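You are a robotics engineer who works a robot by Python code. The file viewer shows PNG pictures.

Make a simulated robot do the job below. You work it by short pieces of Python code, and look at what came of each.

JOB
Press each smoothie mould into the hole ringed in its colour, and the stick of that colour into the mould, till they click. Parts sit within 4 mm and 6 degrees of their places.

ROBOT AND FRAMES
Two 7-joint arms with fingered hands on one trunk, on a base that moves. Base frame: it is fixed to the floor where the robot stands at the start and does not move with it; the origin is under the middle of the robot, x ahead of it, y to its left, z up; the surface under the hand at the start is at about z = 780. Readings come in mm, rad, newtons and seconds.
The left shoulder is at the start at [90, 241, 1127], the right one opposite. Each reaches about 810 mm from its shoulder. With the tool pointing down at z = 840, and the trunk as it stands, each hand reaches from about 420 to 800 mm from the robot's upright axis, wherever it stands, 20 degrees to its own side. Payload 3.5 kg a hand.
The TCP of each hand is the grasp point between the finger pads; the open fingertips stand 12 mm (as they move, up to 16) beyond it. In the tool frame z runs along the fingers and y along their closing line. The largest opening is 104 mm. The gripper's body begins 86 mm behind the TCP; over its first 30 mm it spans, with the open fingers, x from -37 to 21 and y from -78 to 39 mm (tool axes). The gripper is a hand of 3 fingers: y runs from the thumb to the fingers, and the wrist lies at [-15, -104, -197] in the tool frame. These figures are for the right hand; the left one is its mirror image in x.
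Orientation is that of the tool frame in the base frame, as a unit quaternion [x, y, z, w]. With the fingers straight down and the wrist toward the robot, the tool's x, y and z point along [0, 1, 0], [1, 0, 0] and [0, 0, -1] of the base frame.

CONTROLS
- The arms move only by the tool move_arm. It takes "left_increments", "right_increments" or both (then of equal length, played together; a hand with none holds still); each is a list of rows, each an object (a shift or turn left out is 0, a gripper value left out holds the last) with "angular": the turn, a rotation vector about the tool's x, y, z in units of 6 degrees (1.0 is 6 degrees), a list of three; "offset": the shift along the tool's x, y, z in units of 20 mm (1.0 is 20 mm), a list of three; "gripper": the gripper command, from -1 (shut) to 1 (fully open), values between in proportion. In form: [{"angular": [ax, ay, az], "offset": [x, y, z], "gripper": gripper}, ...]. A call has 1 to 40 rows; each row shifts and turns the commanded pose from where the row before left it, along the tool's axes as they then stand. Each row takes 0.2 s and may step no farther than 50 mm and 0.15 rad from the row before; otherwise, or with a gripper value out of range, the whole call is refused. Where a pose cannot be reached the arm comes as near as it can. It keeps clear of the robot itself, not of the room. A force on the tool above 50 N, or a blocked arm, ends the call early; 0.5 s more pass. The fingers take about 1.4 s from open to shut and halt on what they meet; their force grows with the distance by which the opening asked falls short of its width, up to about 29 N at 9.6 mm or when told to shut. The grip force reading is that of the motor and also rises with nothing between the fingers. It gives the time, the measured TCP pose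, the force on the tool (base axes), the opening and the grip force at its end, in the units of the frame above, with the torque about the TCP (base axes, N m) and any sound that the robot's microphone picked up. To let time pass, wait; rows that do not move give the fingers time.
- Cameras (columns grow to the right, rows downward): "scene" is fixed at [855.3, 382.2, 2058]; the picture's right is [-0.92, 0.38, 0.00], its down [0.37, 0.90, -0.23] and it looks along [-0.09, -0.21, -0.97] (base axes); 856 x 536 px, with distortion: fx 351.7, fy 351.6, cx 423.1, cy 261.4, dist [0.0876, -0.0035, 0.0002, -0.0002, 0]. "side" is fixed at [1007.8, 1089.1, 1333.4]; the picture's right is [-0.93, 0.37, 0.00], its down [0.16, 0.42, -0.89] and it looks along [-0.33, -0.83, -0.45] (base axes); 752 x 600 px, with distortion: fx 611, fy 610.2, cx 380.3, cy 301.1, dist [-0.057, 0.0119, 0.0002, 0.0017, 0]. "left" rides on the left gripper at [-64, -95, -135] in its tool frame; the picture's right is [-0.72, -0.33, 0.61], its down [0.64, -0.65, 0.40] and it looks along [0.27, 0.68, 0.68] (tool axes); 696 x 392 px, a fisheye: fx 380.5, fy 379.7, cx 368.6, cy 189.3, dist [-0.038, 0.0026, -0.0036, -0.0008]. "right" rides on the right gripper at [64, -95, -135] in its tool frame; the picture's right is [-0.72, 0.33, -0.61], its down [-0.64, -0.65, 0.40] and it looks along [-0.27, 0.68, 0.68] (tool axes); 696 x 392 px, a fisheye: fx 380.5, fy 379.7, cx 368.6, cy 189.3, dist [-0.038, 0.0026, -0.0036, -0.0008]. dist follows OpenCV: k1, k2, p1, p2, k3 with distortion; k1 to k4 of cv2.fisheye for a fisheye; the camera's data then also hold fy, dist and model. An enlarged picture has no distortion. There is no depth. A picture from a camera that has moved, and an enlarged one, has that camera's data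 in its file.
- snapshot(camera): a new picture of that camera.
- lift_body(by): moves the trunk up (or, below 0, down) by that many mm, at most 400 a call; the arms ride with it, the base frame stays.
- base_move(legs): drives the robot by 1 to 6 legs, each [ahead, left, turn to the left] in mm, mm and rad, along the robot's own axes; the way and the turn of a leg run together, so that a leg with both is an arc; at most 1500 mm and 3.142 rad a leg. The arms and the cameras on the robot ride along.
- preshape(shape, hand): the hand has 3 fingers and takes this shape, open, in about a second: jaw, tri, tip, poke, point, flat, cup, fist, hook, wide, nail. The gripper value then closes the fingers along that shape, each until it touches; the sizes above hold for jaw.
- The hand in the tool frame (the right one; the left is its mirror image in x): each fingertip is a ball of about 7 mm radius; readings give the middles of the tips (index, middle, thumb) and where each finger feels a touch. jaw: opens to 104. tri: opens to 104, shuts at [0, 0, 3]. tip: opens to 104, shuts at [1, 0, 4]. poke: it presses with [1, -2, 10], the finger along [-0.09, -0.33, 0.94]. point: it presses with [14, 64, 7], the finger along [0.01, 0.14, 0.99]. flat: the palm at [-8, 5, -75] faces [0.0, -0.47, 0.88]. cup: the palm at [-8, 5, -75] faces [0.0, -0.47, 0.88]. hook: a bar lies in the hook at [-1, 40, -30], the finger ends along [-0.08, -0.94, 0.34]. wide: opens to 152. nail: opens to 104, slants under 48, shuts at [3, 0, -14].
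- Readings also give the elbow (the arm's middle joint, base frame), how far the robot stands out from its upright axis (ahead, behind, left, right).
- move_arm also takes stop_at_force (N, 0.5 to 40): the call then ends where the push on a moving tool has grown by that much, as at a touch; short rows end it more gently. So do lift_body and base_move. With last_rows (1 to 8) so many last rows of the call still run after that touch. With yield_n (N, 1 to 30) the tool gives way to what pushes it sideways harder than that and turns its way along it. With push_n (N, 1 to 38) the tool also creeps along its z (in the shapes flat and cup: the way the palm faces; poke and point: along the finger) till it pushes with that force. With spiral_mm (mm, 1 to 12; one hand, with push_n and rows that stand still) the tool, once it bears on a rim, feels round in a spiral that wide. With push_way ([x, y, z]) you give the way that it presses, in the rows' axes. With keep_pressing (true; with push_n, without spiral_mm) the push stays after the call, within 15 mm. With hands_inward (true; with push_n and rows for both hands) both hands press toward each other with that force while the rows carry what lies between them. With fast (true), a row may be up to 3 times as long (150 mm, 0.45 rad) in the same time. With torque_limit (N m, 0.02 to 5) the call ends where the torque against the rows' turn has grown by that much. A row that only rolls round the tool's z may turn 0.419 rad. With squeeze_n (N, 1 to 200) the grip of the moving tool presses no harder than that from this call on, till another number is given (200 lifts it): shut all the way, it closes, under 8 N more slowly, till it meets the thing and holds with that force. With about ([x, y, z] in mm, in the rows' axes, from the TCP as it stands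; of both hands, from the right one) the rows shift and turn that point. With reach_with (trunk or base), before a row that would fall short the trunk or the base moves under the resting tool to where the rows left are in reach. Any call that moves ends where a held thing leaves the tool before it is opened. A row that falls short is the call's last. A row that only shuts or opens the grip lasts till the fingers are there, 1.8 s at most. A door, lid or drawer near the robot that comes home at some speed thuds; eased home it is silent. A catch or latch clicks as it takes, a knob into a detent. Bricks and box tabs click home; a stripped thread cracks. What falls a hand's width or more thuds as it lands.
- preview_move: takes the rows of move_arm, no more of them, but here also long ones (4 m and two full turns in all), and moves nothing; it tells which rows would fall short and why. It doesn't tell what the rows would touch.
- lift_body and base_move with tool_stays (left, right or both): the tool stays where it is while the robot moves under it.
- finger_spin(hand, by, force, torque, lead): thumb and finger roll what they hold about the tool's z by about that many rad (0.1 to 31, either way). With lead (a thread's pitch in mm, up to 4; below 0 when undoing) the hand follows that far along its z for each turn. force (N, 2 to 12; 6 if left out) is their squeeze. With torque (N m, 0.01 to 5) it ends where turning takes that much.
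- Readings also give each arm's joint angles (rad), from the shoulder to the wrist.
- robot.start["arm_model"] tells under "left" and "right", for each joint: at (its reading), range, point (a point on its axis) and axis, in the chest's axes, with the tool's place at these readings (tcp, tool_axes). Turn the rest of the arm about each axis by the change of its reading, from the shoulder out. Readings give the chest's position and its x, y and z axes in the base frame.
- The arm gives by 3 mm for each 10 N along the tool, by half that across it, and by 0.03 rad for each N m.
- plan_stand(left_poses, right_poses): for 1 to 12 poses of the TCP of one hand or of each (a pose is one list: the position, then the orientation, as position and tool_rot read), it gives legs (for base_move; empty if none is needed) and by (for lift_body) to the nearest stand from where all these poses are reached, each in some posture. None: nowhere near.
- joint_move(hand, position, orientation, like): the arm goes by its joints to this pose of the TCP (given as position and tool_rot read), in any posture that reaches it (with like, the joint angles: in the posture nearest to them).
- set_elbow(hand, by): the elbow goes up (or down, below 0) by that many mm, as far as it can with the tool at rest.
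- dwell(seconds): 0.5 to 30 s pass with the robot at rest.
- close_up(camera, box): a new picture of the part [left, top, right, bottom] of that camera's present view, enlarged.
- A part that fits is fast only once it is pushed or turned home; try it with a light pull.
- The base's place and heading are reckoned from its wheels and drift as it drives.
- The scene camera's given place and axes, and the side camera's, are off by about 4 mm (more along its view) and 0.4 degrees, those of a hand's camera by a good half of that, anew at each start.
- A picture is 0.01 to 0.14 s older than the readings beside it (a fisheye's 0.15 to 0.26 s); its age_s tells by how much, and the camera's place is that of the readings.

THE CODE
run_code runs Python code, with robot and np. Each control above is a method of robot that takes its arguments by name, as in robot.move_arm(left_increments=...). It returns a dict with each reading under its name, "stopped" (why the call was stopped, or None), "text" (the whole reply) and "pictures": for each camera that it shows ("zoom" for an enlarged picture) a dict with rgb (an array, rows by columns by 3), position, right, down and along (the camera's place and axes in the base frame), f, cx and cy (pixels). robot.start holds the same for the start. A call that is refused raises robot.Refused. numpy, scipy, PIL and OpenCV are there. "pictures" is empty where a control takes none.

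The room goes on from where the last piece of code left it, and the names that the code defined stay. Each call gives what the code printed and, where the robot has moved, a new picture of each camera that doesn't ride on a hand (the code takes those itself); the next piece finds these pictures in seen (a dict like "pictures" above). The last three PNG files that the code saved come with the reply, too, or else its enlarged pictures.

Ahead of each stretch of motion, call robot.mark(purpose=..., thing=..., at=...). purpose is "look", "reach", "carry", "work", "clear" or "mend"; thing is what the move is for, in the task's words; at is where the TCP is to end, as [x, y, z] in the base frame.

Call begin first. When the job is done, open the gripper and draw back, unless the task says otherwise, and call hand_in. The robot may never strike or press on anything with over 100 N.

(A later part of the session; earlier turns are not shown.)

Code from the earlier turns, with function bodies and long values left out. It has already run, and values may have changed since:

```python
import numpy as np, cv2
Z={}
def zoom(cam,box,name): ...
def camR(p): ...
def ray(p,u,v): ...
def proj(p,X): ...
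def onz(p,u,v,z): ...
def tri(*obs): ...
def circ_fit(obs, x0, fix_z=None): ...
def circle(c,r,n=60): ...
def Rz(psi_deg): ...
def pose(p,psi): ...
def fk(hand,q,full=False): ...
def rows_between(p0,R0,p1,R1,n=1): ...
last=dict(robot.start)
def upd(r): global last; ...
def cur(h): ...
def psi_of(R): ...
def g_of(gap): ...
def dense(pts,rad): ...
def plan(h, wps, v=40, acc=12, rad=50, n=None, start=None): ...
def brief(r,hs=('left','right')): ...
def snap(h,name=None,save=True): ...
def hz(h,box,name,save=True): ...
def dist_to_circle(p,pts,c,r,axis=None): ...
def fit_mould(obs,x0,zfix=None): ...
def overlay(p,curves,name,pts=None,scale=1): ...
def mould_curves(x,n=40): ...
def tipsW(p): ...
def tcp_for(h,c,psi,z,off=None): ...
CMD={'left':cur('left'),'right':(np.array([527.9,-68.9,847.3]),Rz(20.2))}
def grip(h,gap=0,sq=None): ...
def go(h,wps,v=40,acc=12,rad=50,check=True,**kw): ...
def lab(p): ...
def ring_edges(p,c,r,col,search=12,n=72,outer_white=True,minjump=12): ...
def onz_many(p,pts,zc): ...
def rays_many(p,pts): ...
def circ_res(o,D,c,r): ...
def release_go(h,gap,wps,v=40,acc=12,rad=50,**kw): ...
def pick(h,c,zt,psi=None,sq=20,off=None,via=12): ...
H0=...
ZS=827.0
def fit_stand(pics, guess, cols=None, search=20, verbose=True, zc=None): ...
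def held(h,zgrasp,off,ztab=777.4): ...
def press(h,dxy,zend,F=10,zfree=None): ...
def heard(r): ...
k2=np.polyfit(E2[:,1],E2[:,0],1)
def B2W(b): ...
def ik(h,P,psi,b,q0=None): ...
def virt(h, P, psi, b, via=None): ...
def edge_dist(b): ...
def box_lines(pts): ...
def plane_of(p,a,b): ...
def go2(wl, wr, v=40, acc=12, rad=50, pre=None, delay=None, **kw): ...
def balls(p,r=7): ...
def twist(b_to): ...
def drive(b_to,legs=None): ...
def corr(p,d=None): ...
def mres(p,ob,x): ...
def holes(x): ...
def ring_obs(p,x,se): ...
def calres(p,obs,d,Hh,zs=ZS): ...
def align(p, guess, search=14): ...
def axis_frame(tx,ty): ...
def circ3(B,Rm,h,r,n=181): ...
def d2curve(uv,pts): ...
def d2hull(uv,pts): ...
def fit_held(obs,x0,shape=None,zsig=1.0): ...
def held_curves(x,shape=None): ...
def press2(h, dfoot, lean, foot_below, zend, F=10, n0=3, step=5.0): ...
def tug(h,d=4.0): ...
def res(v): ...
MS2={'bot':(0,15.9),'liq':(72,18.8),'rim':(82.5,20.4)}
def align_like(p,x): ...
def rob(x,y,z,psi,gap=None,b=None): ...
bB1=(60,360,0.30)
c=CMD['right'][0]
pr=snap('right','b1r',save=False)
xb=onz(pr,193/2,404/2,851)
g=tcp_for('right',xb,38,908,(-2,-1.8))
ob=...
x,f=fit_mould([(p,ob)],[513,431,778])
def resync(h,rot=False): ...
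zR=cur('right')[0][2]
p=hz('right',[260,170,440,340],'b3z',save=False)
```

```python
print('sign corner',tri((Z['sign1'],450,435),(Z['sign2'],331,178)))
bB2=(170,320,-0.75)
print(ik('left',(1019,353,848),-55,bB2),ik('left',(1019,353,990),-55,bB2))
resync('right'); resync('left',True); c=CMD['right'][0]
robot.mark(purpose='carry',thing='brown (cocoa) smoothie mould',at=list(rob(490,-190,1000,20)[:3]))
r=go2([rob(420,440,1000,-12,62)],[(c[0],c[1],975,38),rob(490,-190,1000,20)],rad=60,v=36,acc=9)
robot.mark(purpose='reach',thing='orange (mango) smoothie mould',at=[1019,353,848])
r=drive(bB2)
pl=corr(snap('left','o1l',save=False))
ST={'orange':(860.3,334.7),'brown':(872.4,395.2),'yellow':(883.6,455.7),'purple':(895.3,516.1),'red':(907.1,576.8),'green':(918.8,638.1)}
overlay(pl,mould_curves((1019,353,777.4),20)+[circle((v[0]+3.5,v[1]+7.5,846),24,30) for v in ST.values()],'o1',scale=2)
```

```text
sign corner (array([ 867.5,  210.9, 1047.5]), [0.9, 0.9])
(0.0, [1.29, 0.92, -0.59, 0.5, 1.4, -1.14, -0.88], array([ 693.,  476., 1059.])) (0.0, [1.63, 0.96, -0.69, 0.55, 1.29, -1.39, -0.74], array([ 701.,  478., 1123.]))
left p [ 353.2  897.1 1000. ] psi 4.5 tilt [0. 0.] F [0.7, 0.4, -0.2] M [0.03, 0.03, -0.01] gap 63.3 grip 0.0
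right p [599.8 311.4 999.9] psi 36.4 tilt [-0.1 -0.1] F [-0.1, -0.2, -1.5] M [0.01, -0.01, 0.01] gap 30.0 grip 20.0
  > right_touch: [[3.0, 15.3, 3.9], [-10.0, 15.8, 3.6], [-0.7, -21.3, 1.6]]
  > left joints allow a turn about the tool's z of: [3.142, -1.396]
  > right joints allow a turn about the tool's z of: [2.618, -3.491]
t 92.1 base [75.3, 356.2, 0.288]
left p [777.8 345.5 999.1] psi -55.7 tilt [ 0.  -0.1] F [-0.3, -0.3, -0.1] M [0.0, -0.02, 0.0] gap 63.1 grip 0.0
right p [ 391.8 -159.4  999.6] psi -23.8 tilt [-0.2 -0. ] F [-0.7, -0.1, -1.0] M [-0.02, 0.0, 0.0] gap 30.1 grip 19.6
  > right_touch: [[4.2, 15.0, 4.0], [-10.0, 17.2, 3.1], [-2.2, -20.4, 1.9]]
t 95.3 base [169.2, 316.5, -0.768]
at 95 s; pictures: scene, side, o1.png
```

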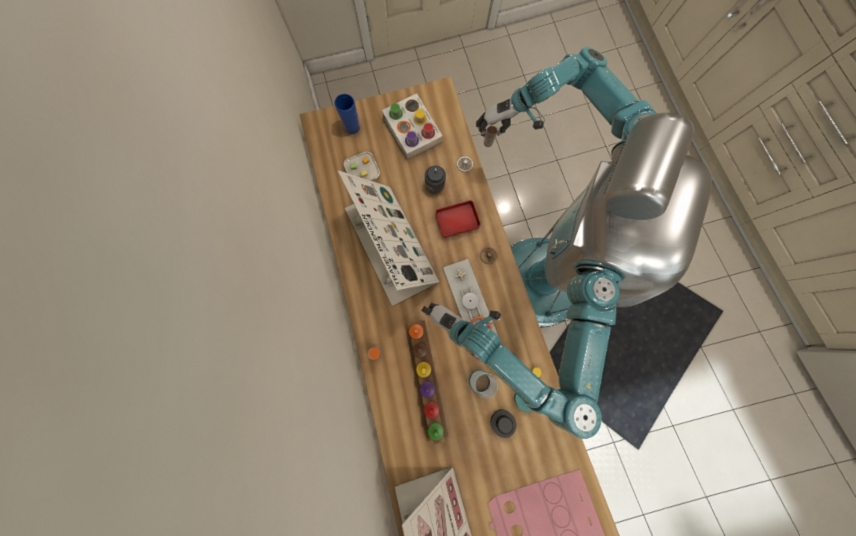

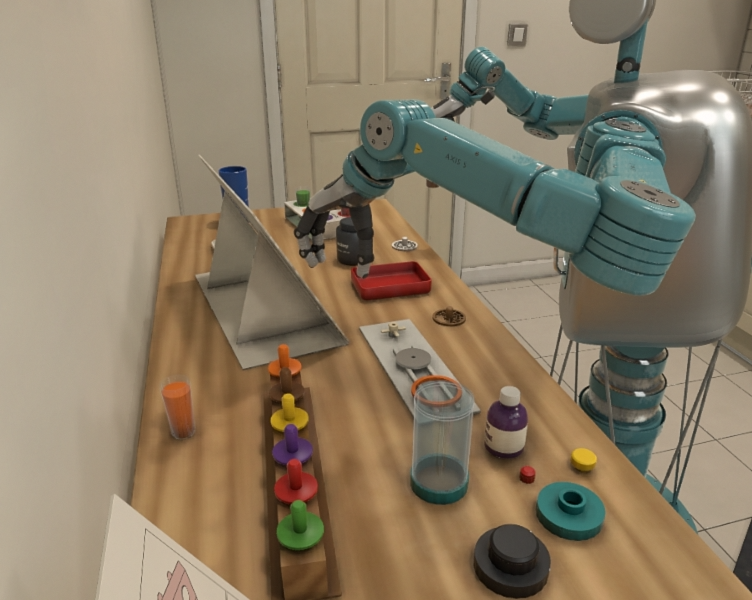

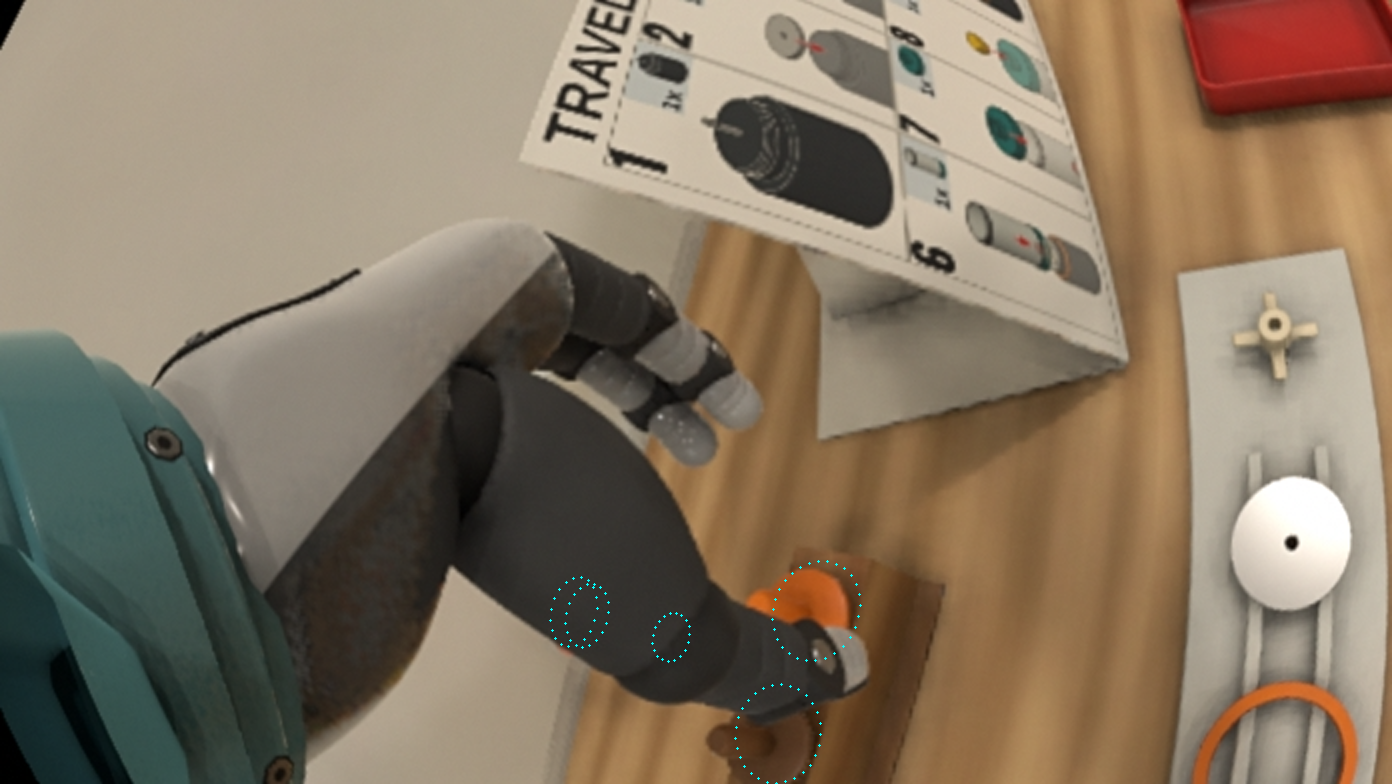

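```python
print(onz(pl,806/2,620/2,846), onz(pl,1291/2,543/2,790), onz(Z['s_mid'],278,81,790))
g=tcp_for('left',(1023,357),-48,912,(2,-1.8))
print(ik('left',(*g[:2],848),-48,last['robot x, y, heading']))
r=go('left',[(g[0],g[1],990,-48),g],rad=60,v=36,acc=10)
p=corr(hz('left',[350,200,510,360],'o1z',save=False))
overlay(p,mould_curves((1023,357,777.4)),'o1',tipsW(p))
zoom('scene',[335,315,415,395],'w3')
```

```text
[867.6 347.3 846. ] [648.4 315.8 790. ] [639.7 305.3 790. ]
(0.0, [1.2, 1.0, -0.61, 0.65, 1.41, -1.07, -0.67], array([ 688.,  491., 1051.]))
left p [1022.6  353.5  911.6] psi -47.5 tilt [ 0.3 -0.1] F [0.4, -0.3, -0.3] M [-0.01, 0.01, -0.02] gap 63.1 grip 0.0
  > right_touch: [[3.9, 16.2, 4.4], [-9.3, 15.8, 3.5], [-0.4, -19.8, 1.8]]
  > left joints allow a turn about the tool's z of: [0.175, -1.745]
t 98.2 base [169.3, 316.4, -0.768]
at 98 s; pictures: scene, side, o1.png, w3.png
```

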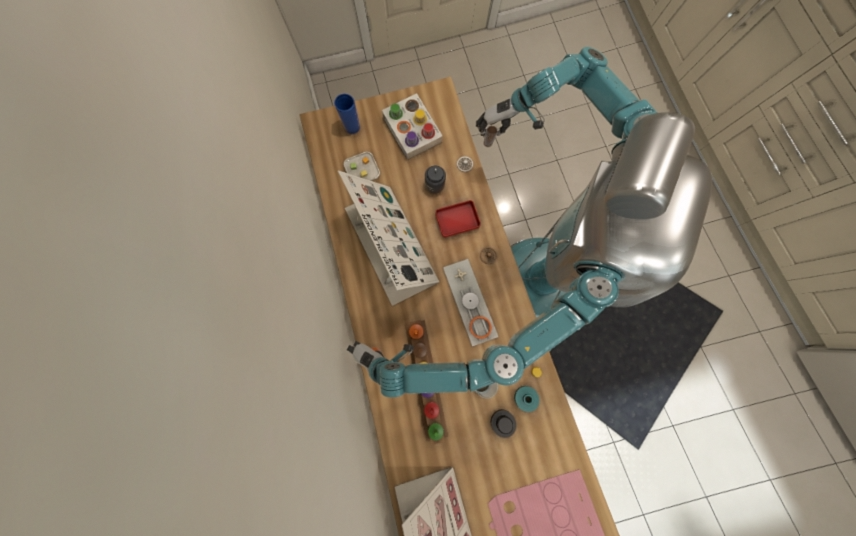

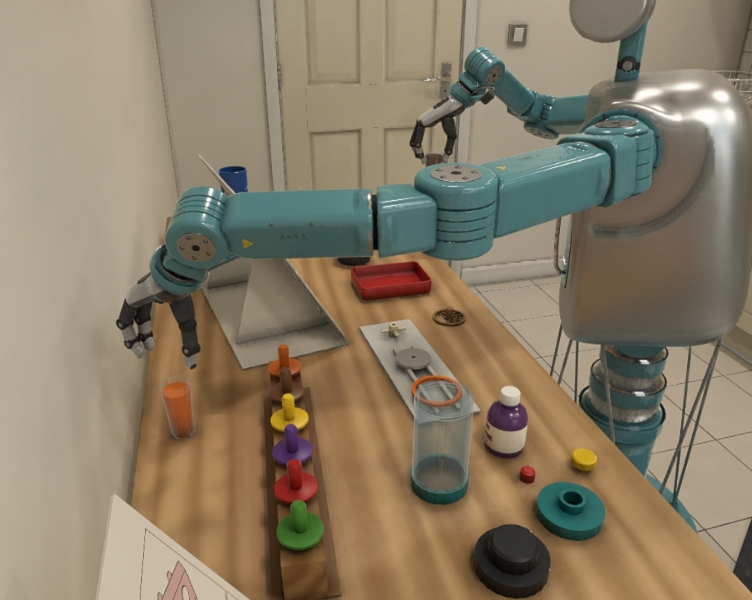

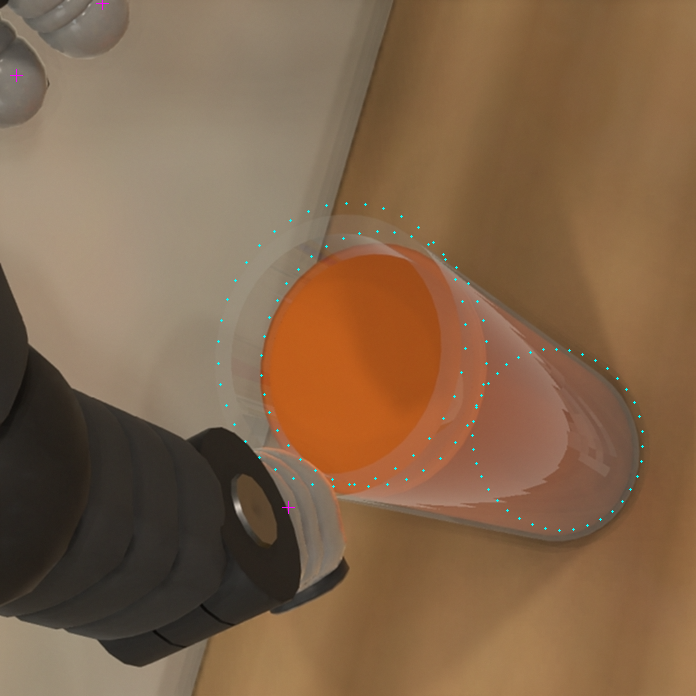

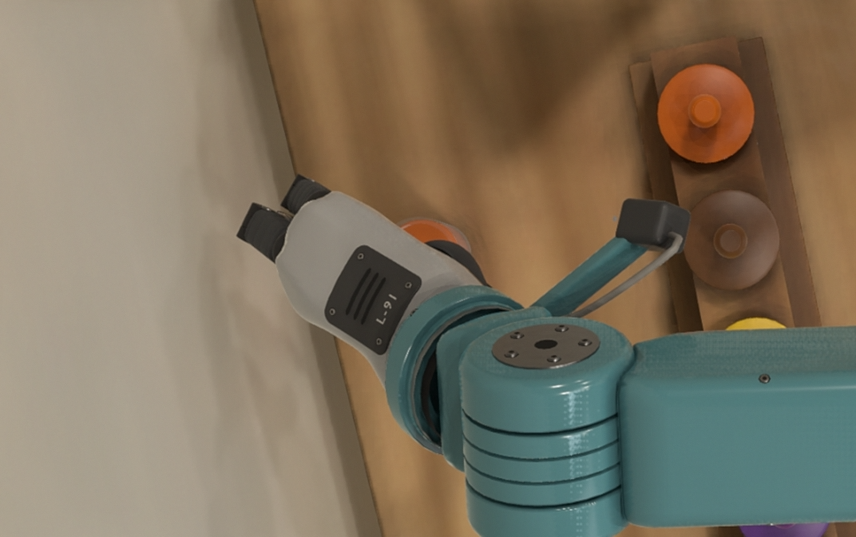

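```python
P=onz(Z['w3'],237,235,945); gapw=np.polyval(k2,P[1]+7.5)+26-(P[0]+3.5); print('knuckle',P,'gap to wall',gapw)
ob={'liq':[(261,370),(272,315),(315,263),(385,243),(430,254),(486,350),(460,430),(400,480),(345,494),(275,440)],'bot':[(640,450),(627,502),(598,531),(560,541),(628,400)],'rim':[(345,214),(400,228),(290,230),(217,360),(240,280)]}
x,f=fit_mould([(p,ob)],[1023,357,778]); print(x,f)
assert gapw>10
robot.mark(purpose='reach',thing='orange (mango) smoothie mould',at=[x[0],x[1],848])
r=pick('left',x[:2],848,off=(2,-2.0)); zL=cur('left')[0][2]
p=corr(hz('left',[297,170,477,340],'o2z',save=False))
overlay(p,mould_curves(x),'o1',tipsW(p))
```

```text
knuckle [1075.6  306.6  945. ] gap to wall 23.36594832376113
[1023.7  358.3  776.2] [-1.2  0.3 -1.1 -1.8  1.9  2.4 -6.3 -8.8  1.3  1.4  0.1  2.1  3.7  3.8  1.9 -1.  -1.1 -1.  -0.8 -0.8]
left p [1024.4  356.2  848.9] psi -47.5 tilt [ 0.3 -0.1] F [0.4, 0.3, -0.1] M [-0.01, 0.01, -0.02] gap 63.1 grip 0.0
  > right_touch: [[3.7, 15.6, 4.2], [-9.8, 16.0, 2.6], [-1.5, -19.3, 2.3]]
  > left joints allow a turn about the tool's z of: [0.0, -1.745]
t 100.0 base [169.3, 316.4, -0.768]
left p [1024.5  356.3  849. ] psi -47.5 tilt [ 0.3 -0.1] F [0.4, -0.4, -0.8] M [-0.02, -0.01, 0.01] gap 29.9 grip 17.4
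  > left_mean force: [0.0, 0.09, -0.2]
  > left_touch: [[-6.4, 17.4, 4.1], [9.3, 14.4, 4.0], [-0.9, -20.6, 3.3]]
  > right_mean force: [0.22, 0.02, -0.68]
  > right_touch: [[3.7, 16.0, 3.7], [-10.3, 16.0, 2.5], [-2.3, -20.3, 2.0]]
  > left joints allow a turn about the tool's z of: [0.0, -1.745]
t 101.8 base [169.3, 316.4, -0.768]
[[-5.7, 21.3, 4.3], [10.4, 17.6, 4.4], [0.0, -26.4, 3.4]]
at 102 s; pictures: scene, side, o1.png
```

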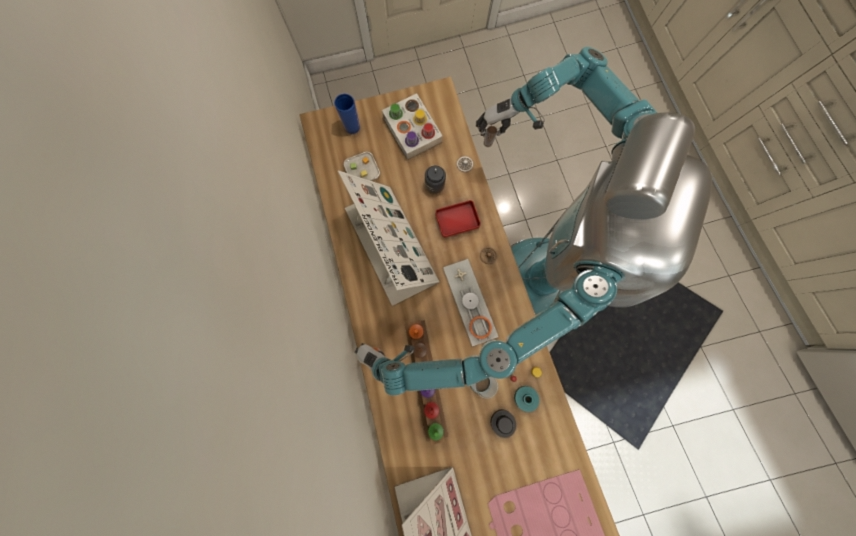

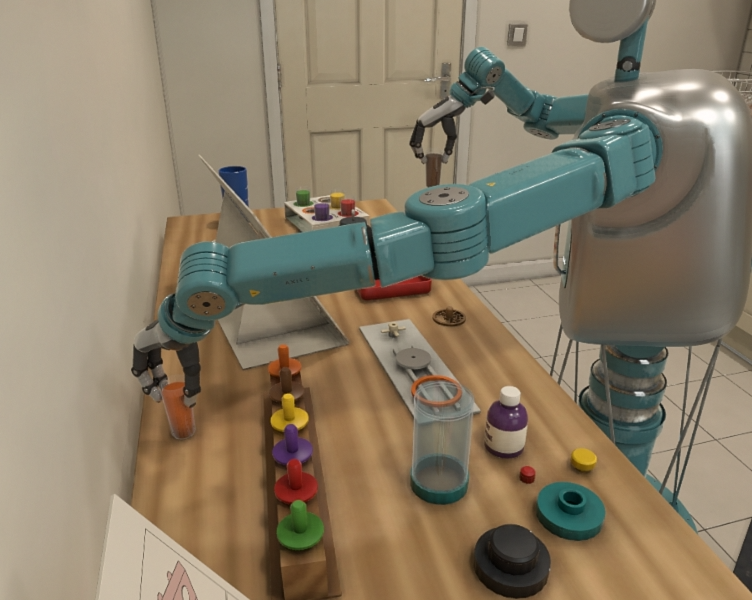

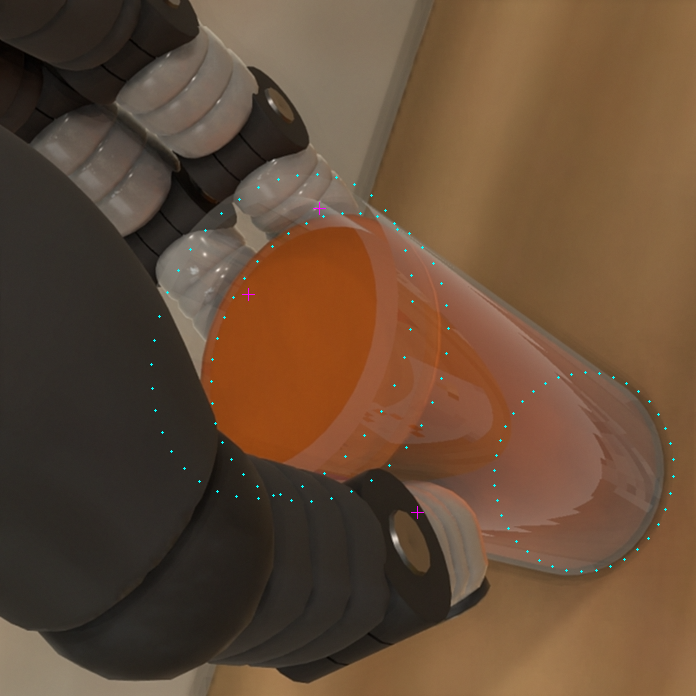

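```python
bA2=(45,-360,-0.10)
for col in H0: print(col,[ik(h,(*H0[col],zz),ps,bA2)[0] for h,ps in (('left',-36),('right',49)) for zz in (853,1000)])
resync('left'); c=CMD['left'][0]
robot.mark(purpose='carry',thing='orange (mango) and brown (cocoa) smoothie moulds',at=[*H0['orange'],853])
r=go('left',[(c[0]-4,c[1]+2,1010,-48),(730,370,1010,-52),rob(490,200,1010,-20)],rad=80,v=38,acc=9)
r=drive(bA2)
pl=corr(snap('left','c1l',save=False)); pr=snap('right','c1r',save=False)
cv=[circle((*v,ZS),27.8,30) for v in H0.values()]
overlay(pl,cv,'o1',scale=2); overlay(pr,cv,'o2',scale=2)
```

```text
brown [0.0, 0.0, 0.0, 0.0]
yellow [0.0, 0.0, 0.0, 0.0]
red [0.0, 0.0, 0.0, 0.0]
orange [0.0, 0.0, 0.0, 0.0]
purple [0.0, 0.0, 0.0, 0.0]
green [0.0, 0.0, 0.0, 0.0]
left p [ 660.8  118.2 1008.9] psi -63.7 tilt [ 0.  -0.1] F [-0.1, 0.6, -0.7] M [-0.01, 0.0, 0.0] gap 26.9 grip 20.0
  > left_touch: [[-6.2, 17.5, 4.3], [9.4, 14.3, 4.2], [-1.1, -20.8, 2.9]]
  > right_touch: [[3.8, 16.1, 3.9], [-10.2, 16.4, 3.5], [-1.0, -19.7, 1.3]]
  > left joints allow a turn about the tool's z of: [3.491, -2.618]
t 106.5 base [169.2, 316.4, -0.768]
left p [ 554.3 -204.2 1008.7] psi -24.1 tilt [0.2 0.1] F [0.0, 0.7, -0.2] M [0.0, -0.01, -0.04] gap 26.8 grip 20.0
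right p [ 523.6 -588.5  999.2] psi 15.8 tilt [-0.1 -0.1] F [0.3, 0.1, -1.7] M [0.0, -0.01, 0.0] gap 29.8 grip 20.2
  > left_touch: [[-6.1, 16.0, 4.5], [9.3, 14.3, 4.5], [-0.9, -21.3, 3.7]]
  > right_touch: [[5.2, 15.8, 4.2], [-10.1, 16.7, 2.7], [-2.4, -20.2, 1.2]]
t 110.6 base [45.7, -361.1, -0.071]
at 111 s; pictures: scene, side, o1.png, o2.png
```

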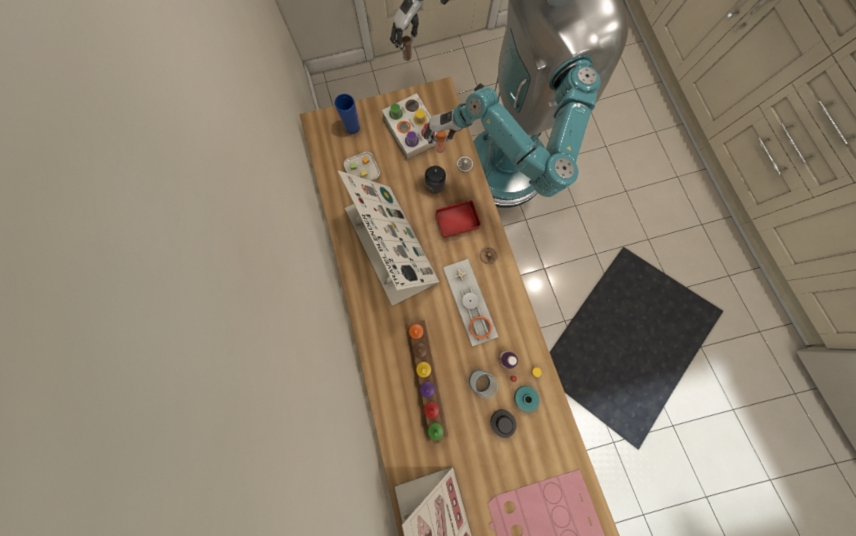

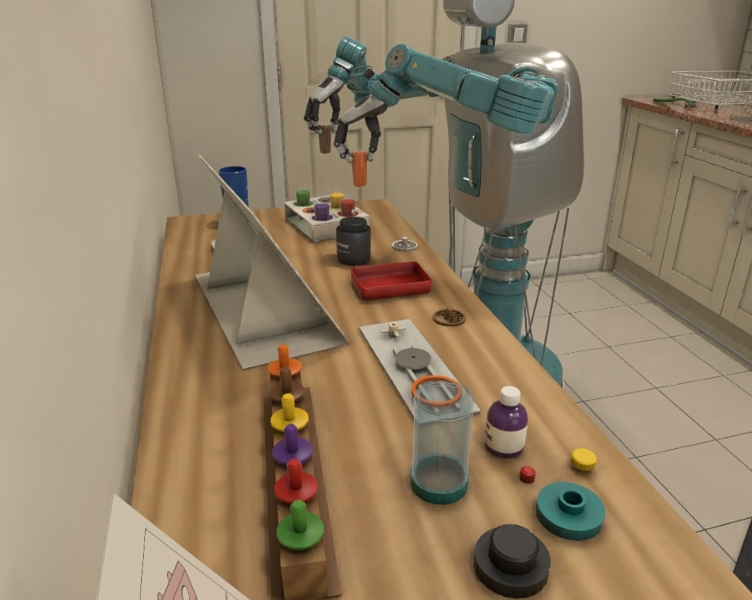

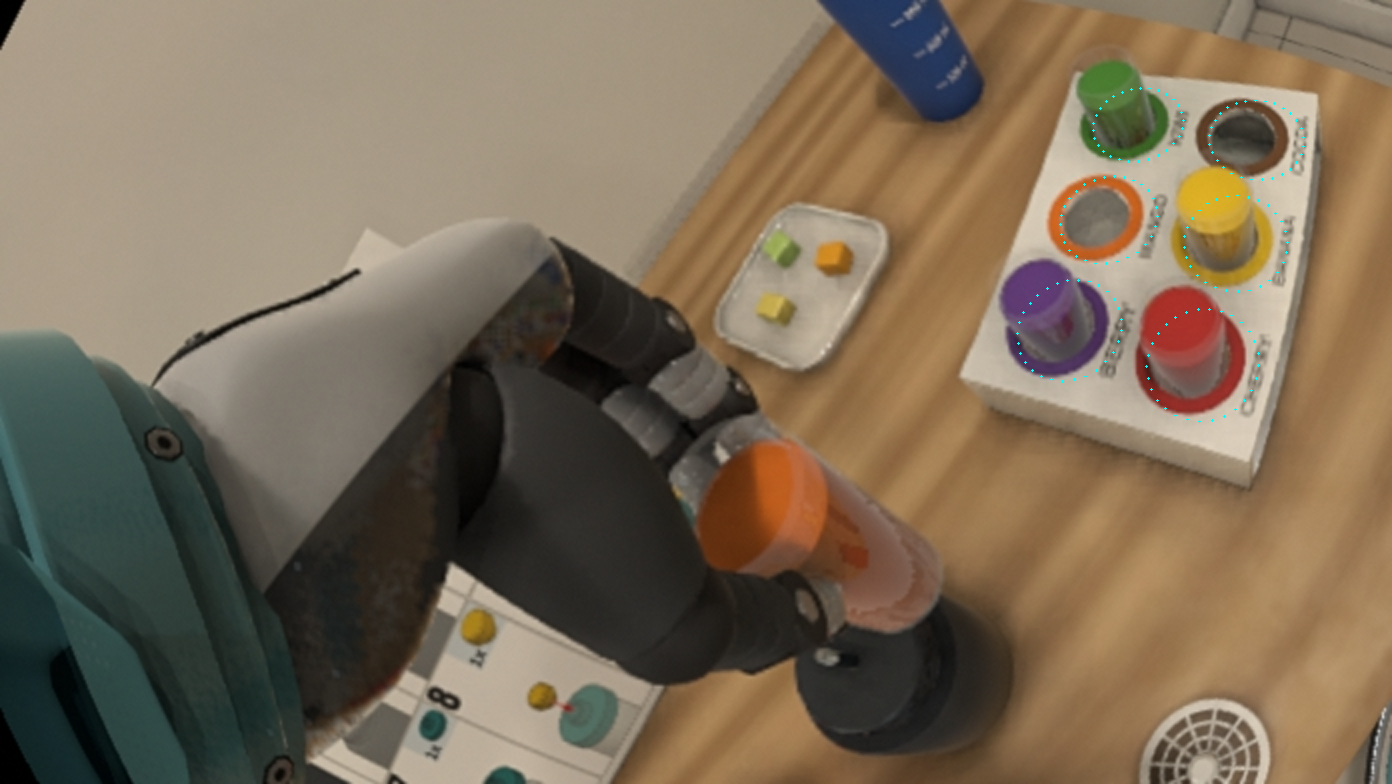

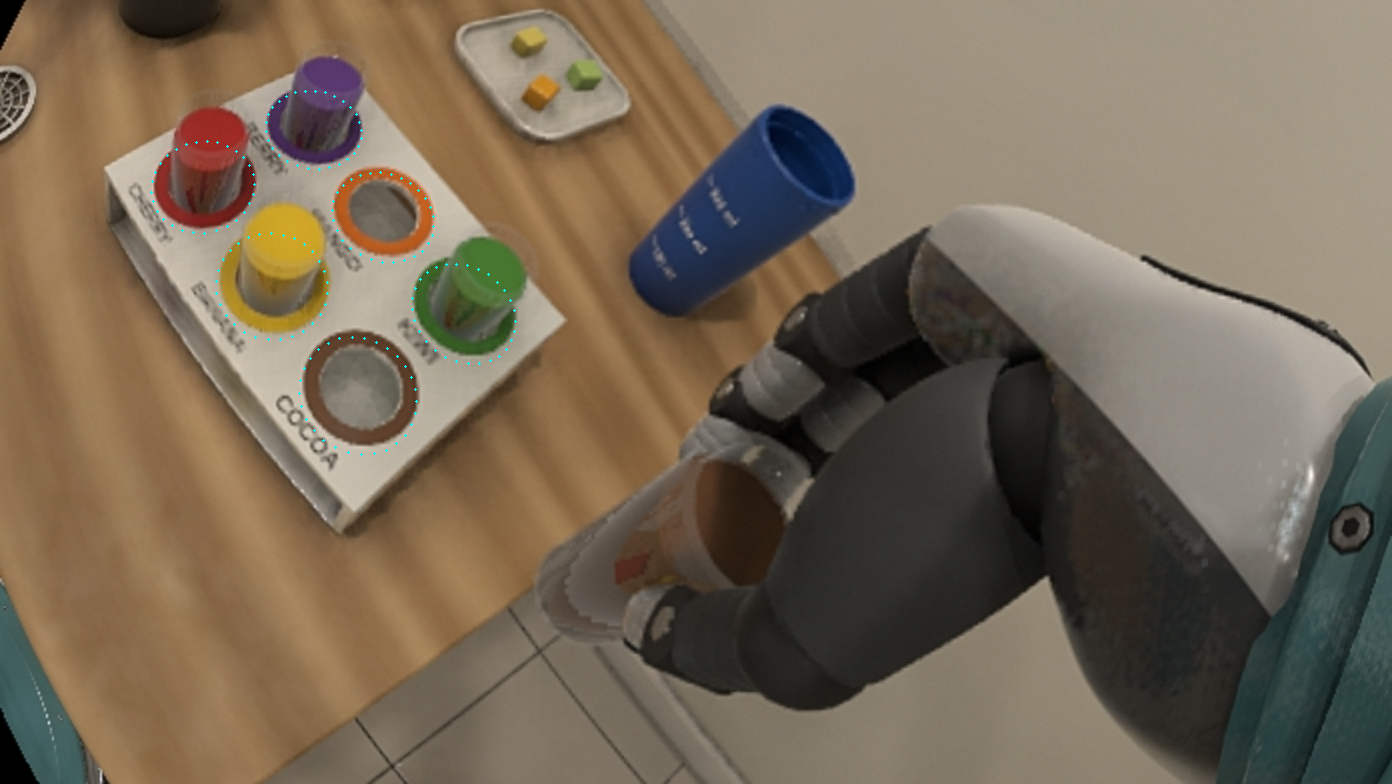

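```python
xl,HL=fit_stand([pl],(6,0,0),search=6,zc=10); xr,HR=fit_stand([pr],(2,3,0),search=6,zc=10)
g=tcp_for('right',HR['brown'],45,912,(-2.2,-2.0))
robot.mark(purpose='carry',thing='brown (cocoa) smoothie mould',at=[g[0],g[1],853])
resync('right',True)
r=go('right',[(g[0],g[1],975,45),g],rad=45,v=34,acc=9)
p=hz('right',[150,120,440,390],'b4z',save=False)
xs,Hh=fit_stand([p],xr[:3]); xm=held('right',zR,(-2.2,-2.0),781); print(Hh['brown'],xm)
p=hz('right',[250,170,440,350],'b5z',save=False)
overlay(p,held_curves([*xm,0,0],MS2)+[circle((*Hh['brown'],xs[3]),27.8)],'o1')
zoom('side',[285,150,375,235],'side1'); zoom('scene',[385,70,455,140],'sc1')
```

```text
stand fit [8.816, -0.775, 0.012, 824.656] {'brown': 61, 'yellow': 55, 'red': 58, 'orange': 72, 'purple': 54, 'green': 56} med res 0.26
stand fit [3.475, 3.42, 0.01, 825.377] {'brown': 72, 'yellow': 54, 'red': 55, 'orange': 72, 'purple': 50, 'green': 55} med res 0.2
right p [ 551.5 -473.2  912.6] psi 44.8 tilt [0.3 0. ] F [0.4, 0.0, -1.1] M [-0.01, -0.02, 0.03] gap 29.7 grip 20.2
  > left_touch: [[-5.4, 17.0, 4.2], [9.1, 13.8, 2.4], [-1.1, -21.0, 2.9]]
  > right_touch: [[4.3, 16.5, 4.0], [-10.1, 16.6, 3.3], [-1.1, -19.7, 2.1]]
  > right joints allow a turn about the tool's z of: [3.142, -2.967]
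t 112.8 base [45.7, -361.4, -0.071]
stand fit [3.799, 0.284, 0.013, 824.629] {'brown': 50, 'yellow': 51, 'red': 44, 'orange': 57, 'purple': 43} med res 0.05
[ 551.4 -478.3] [ 551.6 -476.2  845.9]
at 113 s; pictures: scene, side, o1.png, side1.png, sc1.png
```

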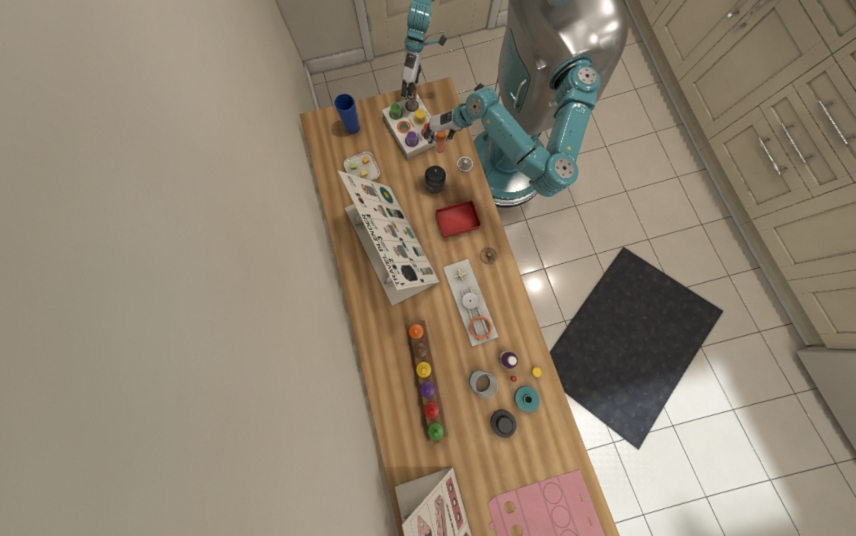

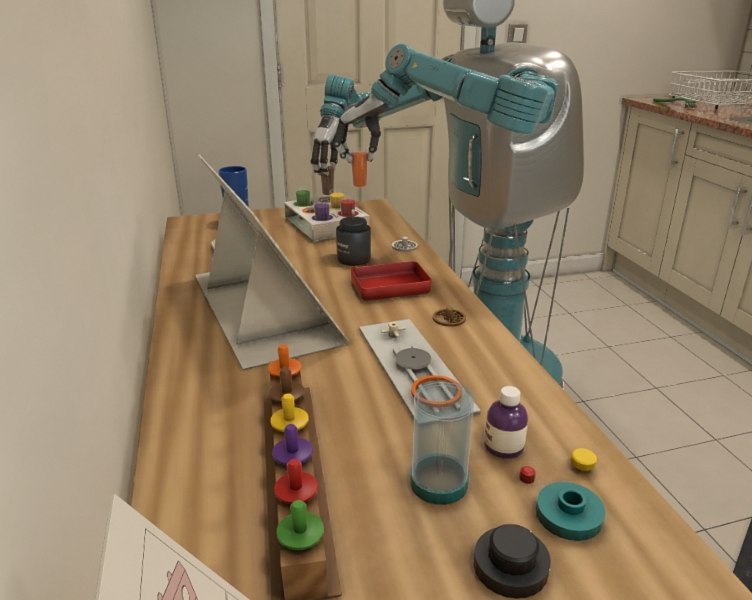

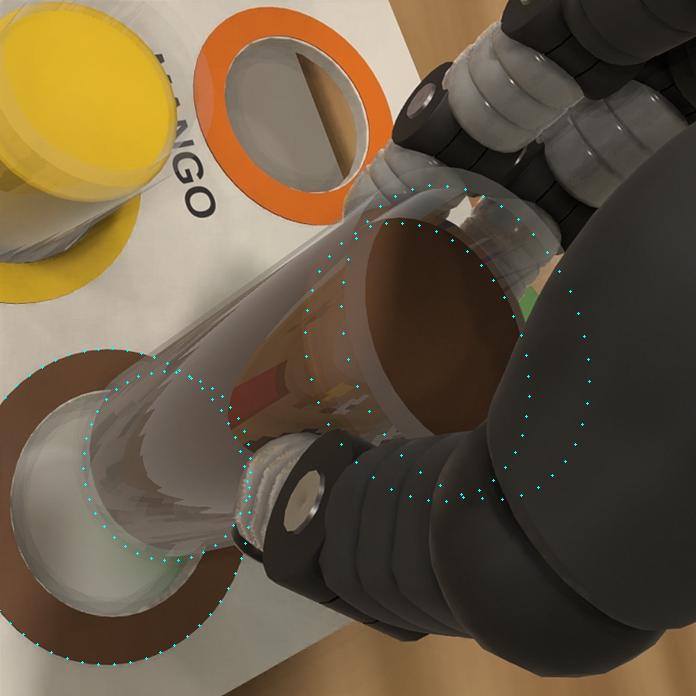

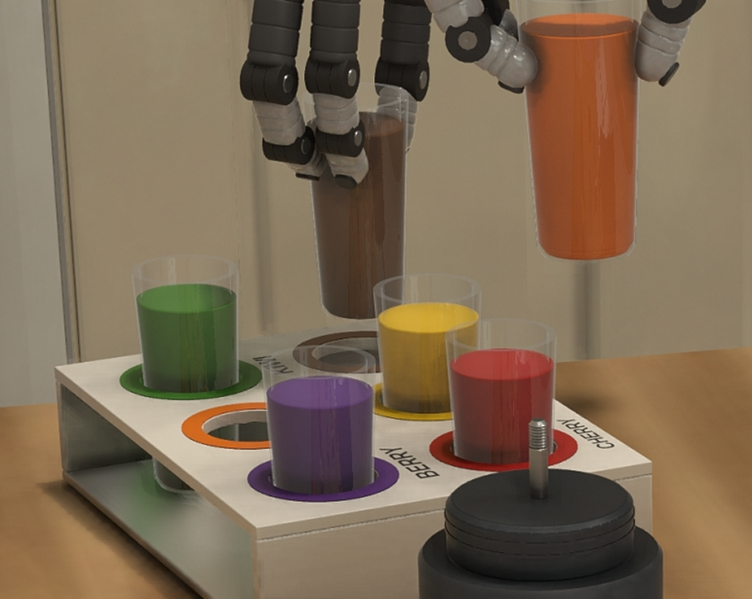

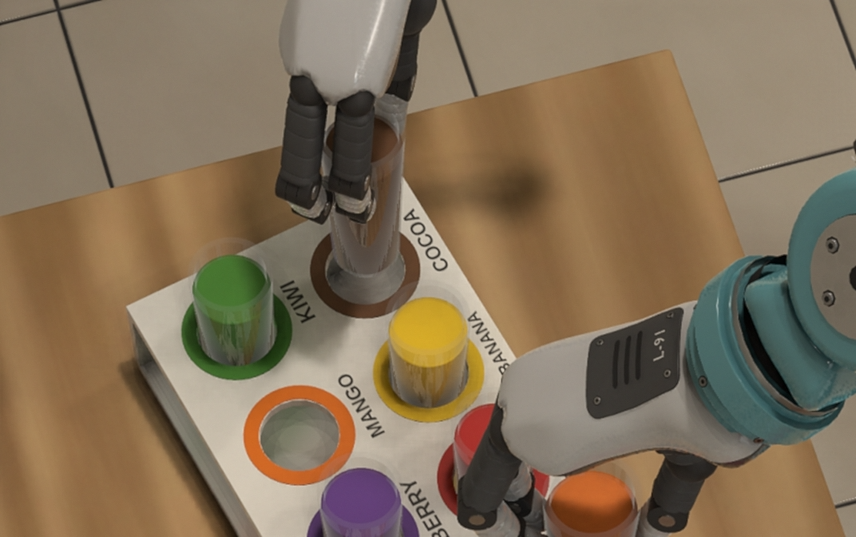

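```python
robot.mark(purpose='work',thing='brown (cocoa) mould into the cocoa hole',at=[551,-476,853])
r=press2('right',(-0.7,-2.4),(0,0.8),66,843)
if heard(r): r=tug('right',3.5)
zoom('side',[285,160,375,245],'side1')
```

```text
STOPPED: stopped in row 16 (right hand): the force on the tool changed by as much as was asked; the commanded pose now lies on the row's line, as far along as the tool got
right p [ 550.7 -475.5  853.1] psi 44.8 tilt [0.2 0.7] F [-0.3, -1.6, 2.0] M [-0.05, 0.04, -0.03] gap 29.9 grip 19.9
  > left_touch: [[-5.7, 17.3, 2.8], [8.5, 13.2, 3.5], [-1.0, -21.1, 2.5]]
  > right_touch: [[5.1, 15.9, 2.9], [-9.8, 16.6, 3.0], [-0.7, -21.5, 2.1]]
  > right joints allow a turn about the tool's z of: [2.618, -2.967]
  > heard: snap
  > stopped in row 16 (right hand): the force on the tool changed by as much as was asked; the commanded pose now lies on the row's line, as far along as the tool got
t 116.7 base [45.7, -361.5, -0.071]
right p [ 550.8 -476.   853.6] psi 44.7 tilt [0.  0.6] F [3.0, -0.2, -2.6] M [-0.04, -0.05, -0.05] gap 29.8 grip 19.9
  > left_mean force: [0.07, -0.29, -0.47]
  > left_touch: [[-6.3, 17.7, 2.6], [8.8, 13.4, 4.3], [-0.5, -21.1, 3.5]]
  > right_mean force: [3.42, -0.21, -2.71]
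  > right_touch: [[5.3, 15.0, 2.8], [-10.0, 16.3, 2.8], [-1.1, -19.7, 2.1]]
  > right joints allow a turn about the tool's z of: [2.618, -2.967]
t 117.7 base [45.7, -361.5, -0.071]
rose 0.5
at 118 s; pictures: scene, side, side1.png
```

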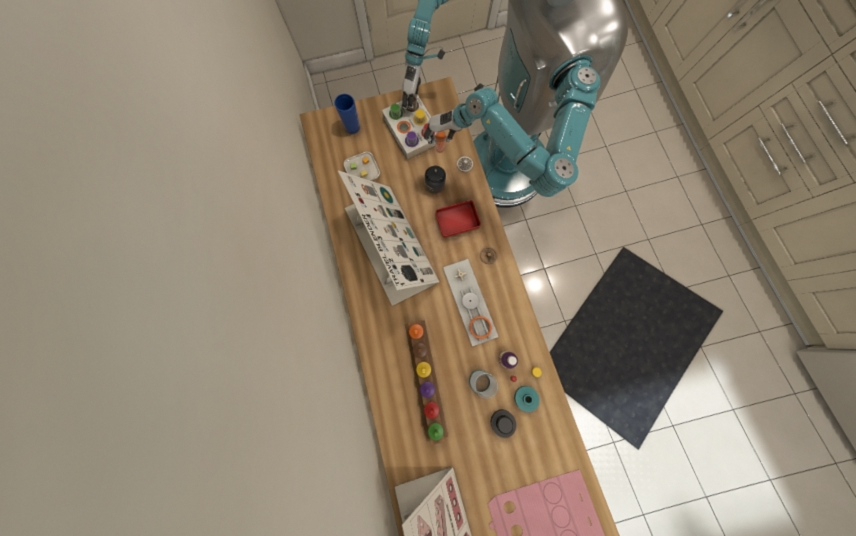

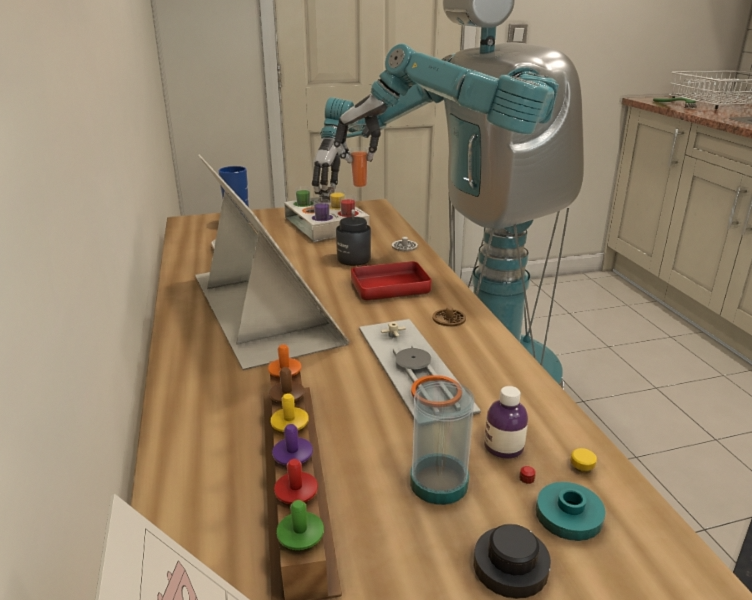

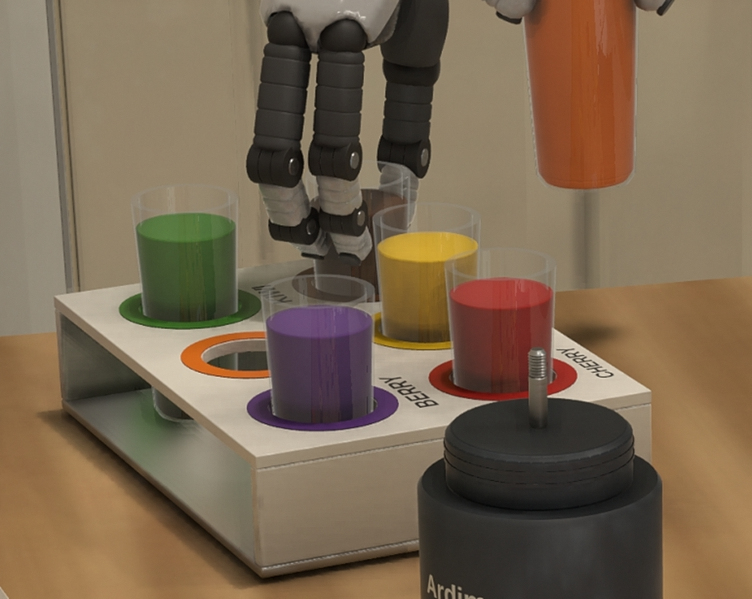

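```python
g=tcp_for('left',HL['orange']+np.array([-1.5,0]),-34,915,(1.5,-2.6))
robot.mark(purpose='carry',thing='orange (mango) smoothie mould',at=[g[0],g[1],853])
resync('left',True); c=CMD['right'][0]
r=go2([(g[0],g[1],985,-34),g],[(c[0],c[1],975,45),rob(490,-300,1000,15,44)],pre={'right':56},rad=50,delay={'left':8},v={'left':34,'right':40},acc=10)
p=corr(hz('left',[300,100,580,390],'o4z',save=False))
xs,Hh=fit_stand([p],xl[:3]); xm=held('left',zL,(1.5,-2.6),781); print(Hh['orange'],xm)
p=corr(hz('left',[297,170,497,360],'o5z',save=False))
overlay(p,held_curves([*xm,0,0],MS2)+[circle((*Hh['orange'],xs[3]),27.8)],'o1')
zoom('side',[275,155,365,240],'side1'); zoom('scene',[375,85,445,155],'sc1')
```

```text
left p [ 618.6 -407.9  914.5] psi -33.9 tilt [ 0.1 -0.1] F [0.1, 0.4, -1.0] M [0.0, 0.01, 0.0] gap 26.5 grip 19.6
right p [ 511.9 -695.  1000. ] psi 11.0 tilt [0. 0.] F [-0.5, -0.3, -0.4] M [0.02, -0.02, 0.0] gap 43.6 grip 0.1
  > left_touch: [[-5.5, 15.6, 3.6], [8.7, 13.3, 4.1], [0.3, -20.9, 3.2]]
  > left joints allow a turn about the tool's z of: [1.571, -1.92]
  > right joints allow a turn about the tool's z of: [2.618, -3.316]
t 123.3 base [45.7, -361.5, -0.071]
stand fit [5.631, 1.316, 0.013, 824.79] {'brown': 29, 'yellow': 53, 'red': 15, 'orange': 55, 'purple': 20, 'green': 53} med res 0.09
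[ 617.1 -402.1] [ 617.3 -405.2  846.5]
at 123 s; pictures: scene, side, o1.png, side1.png, sc1.png
```

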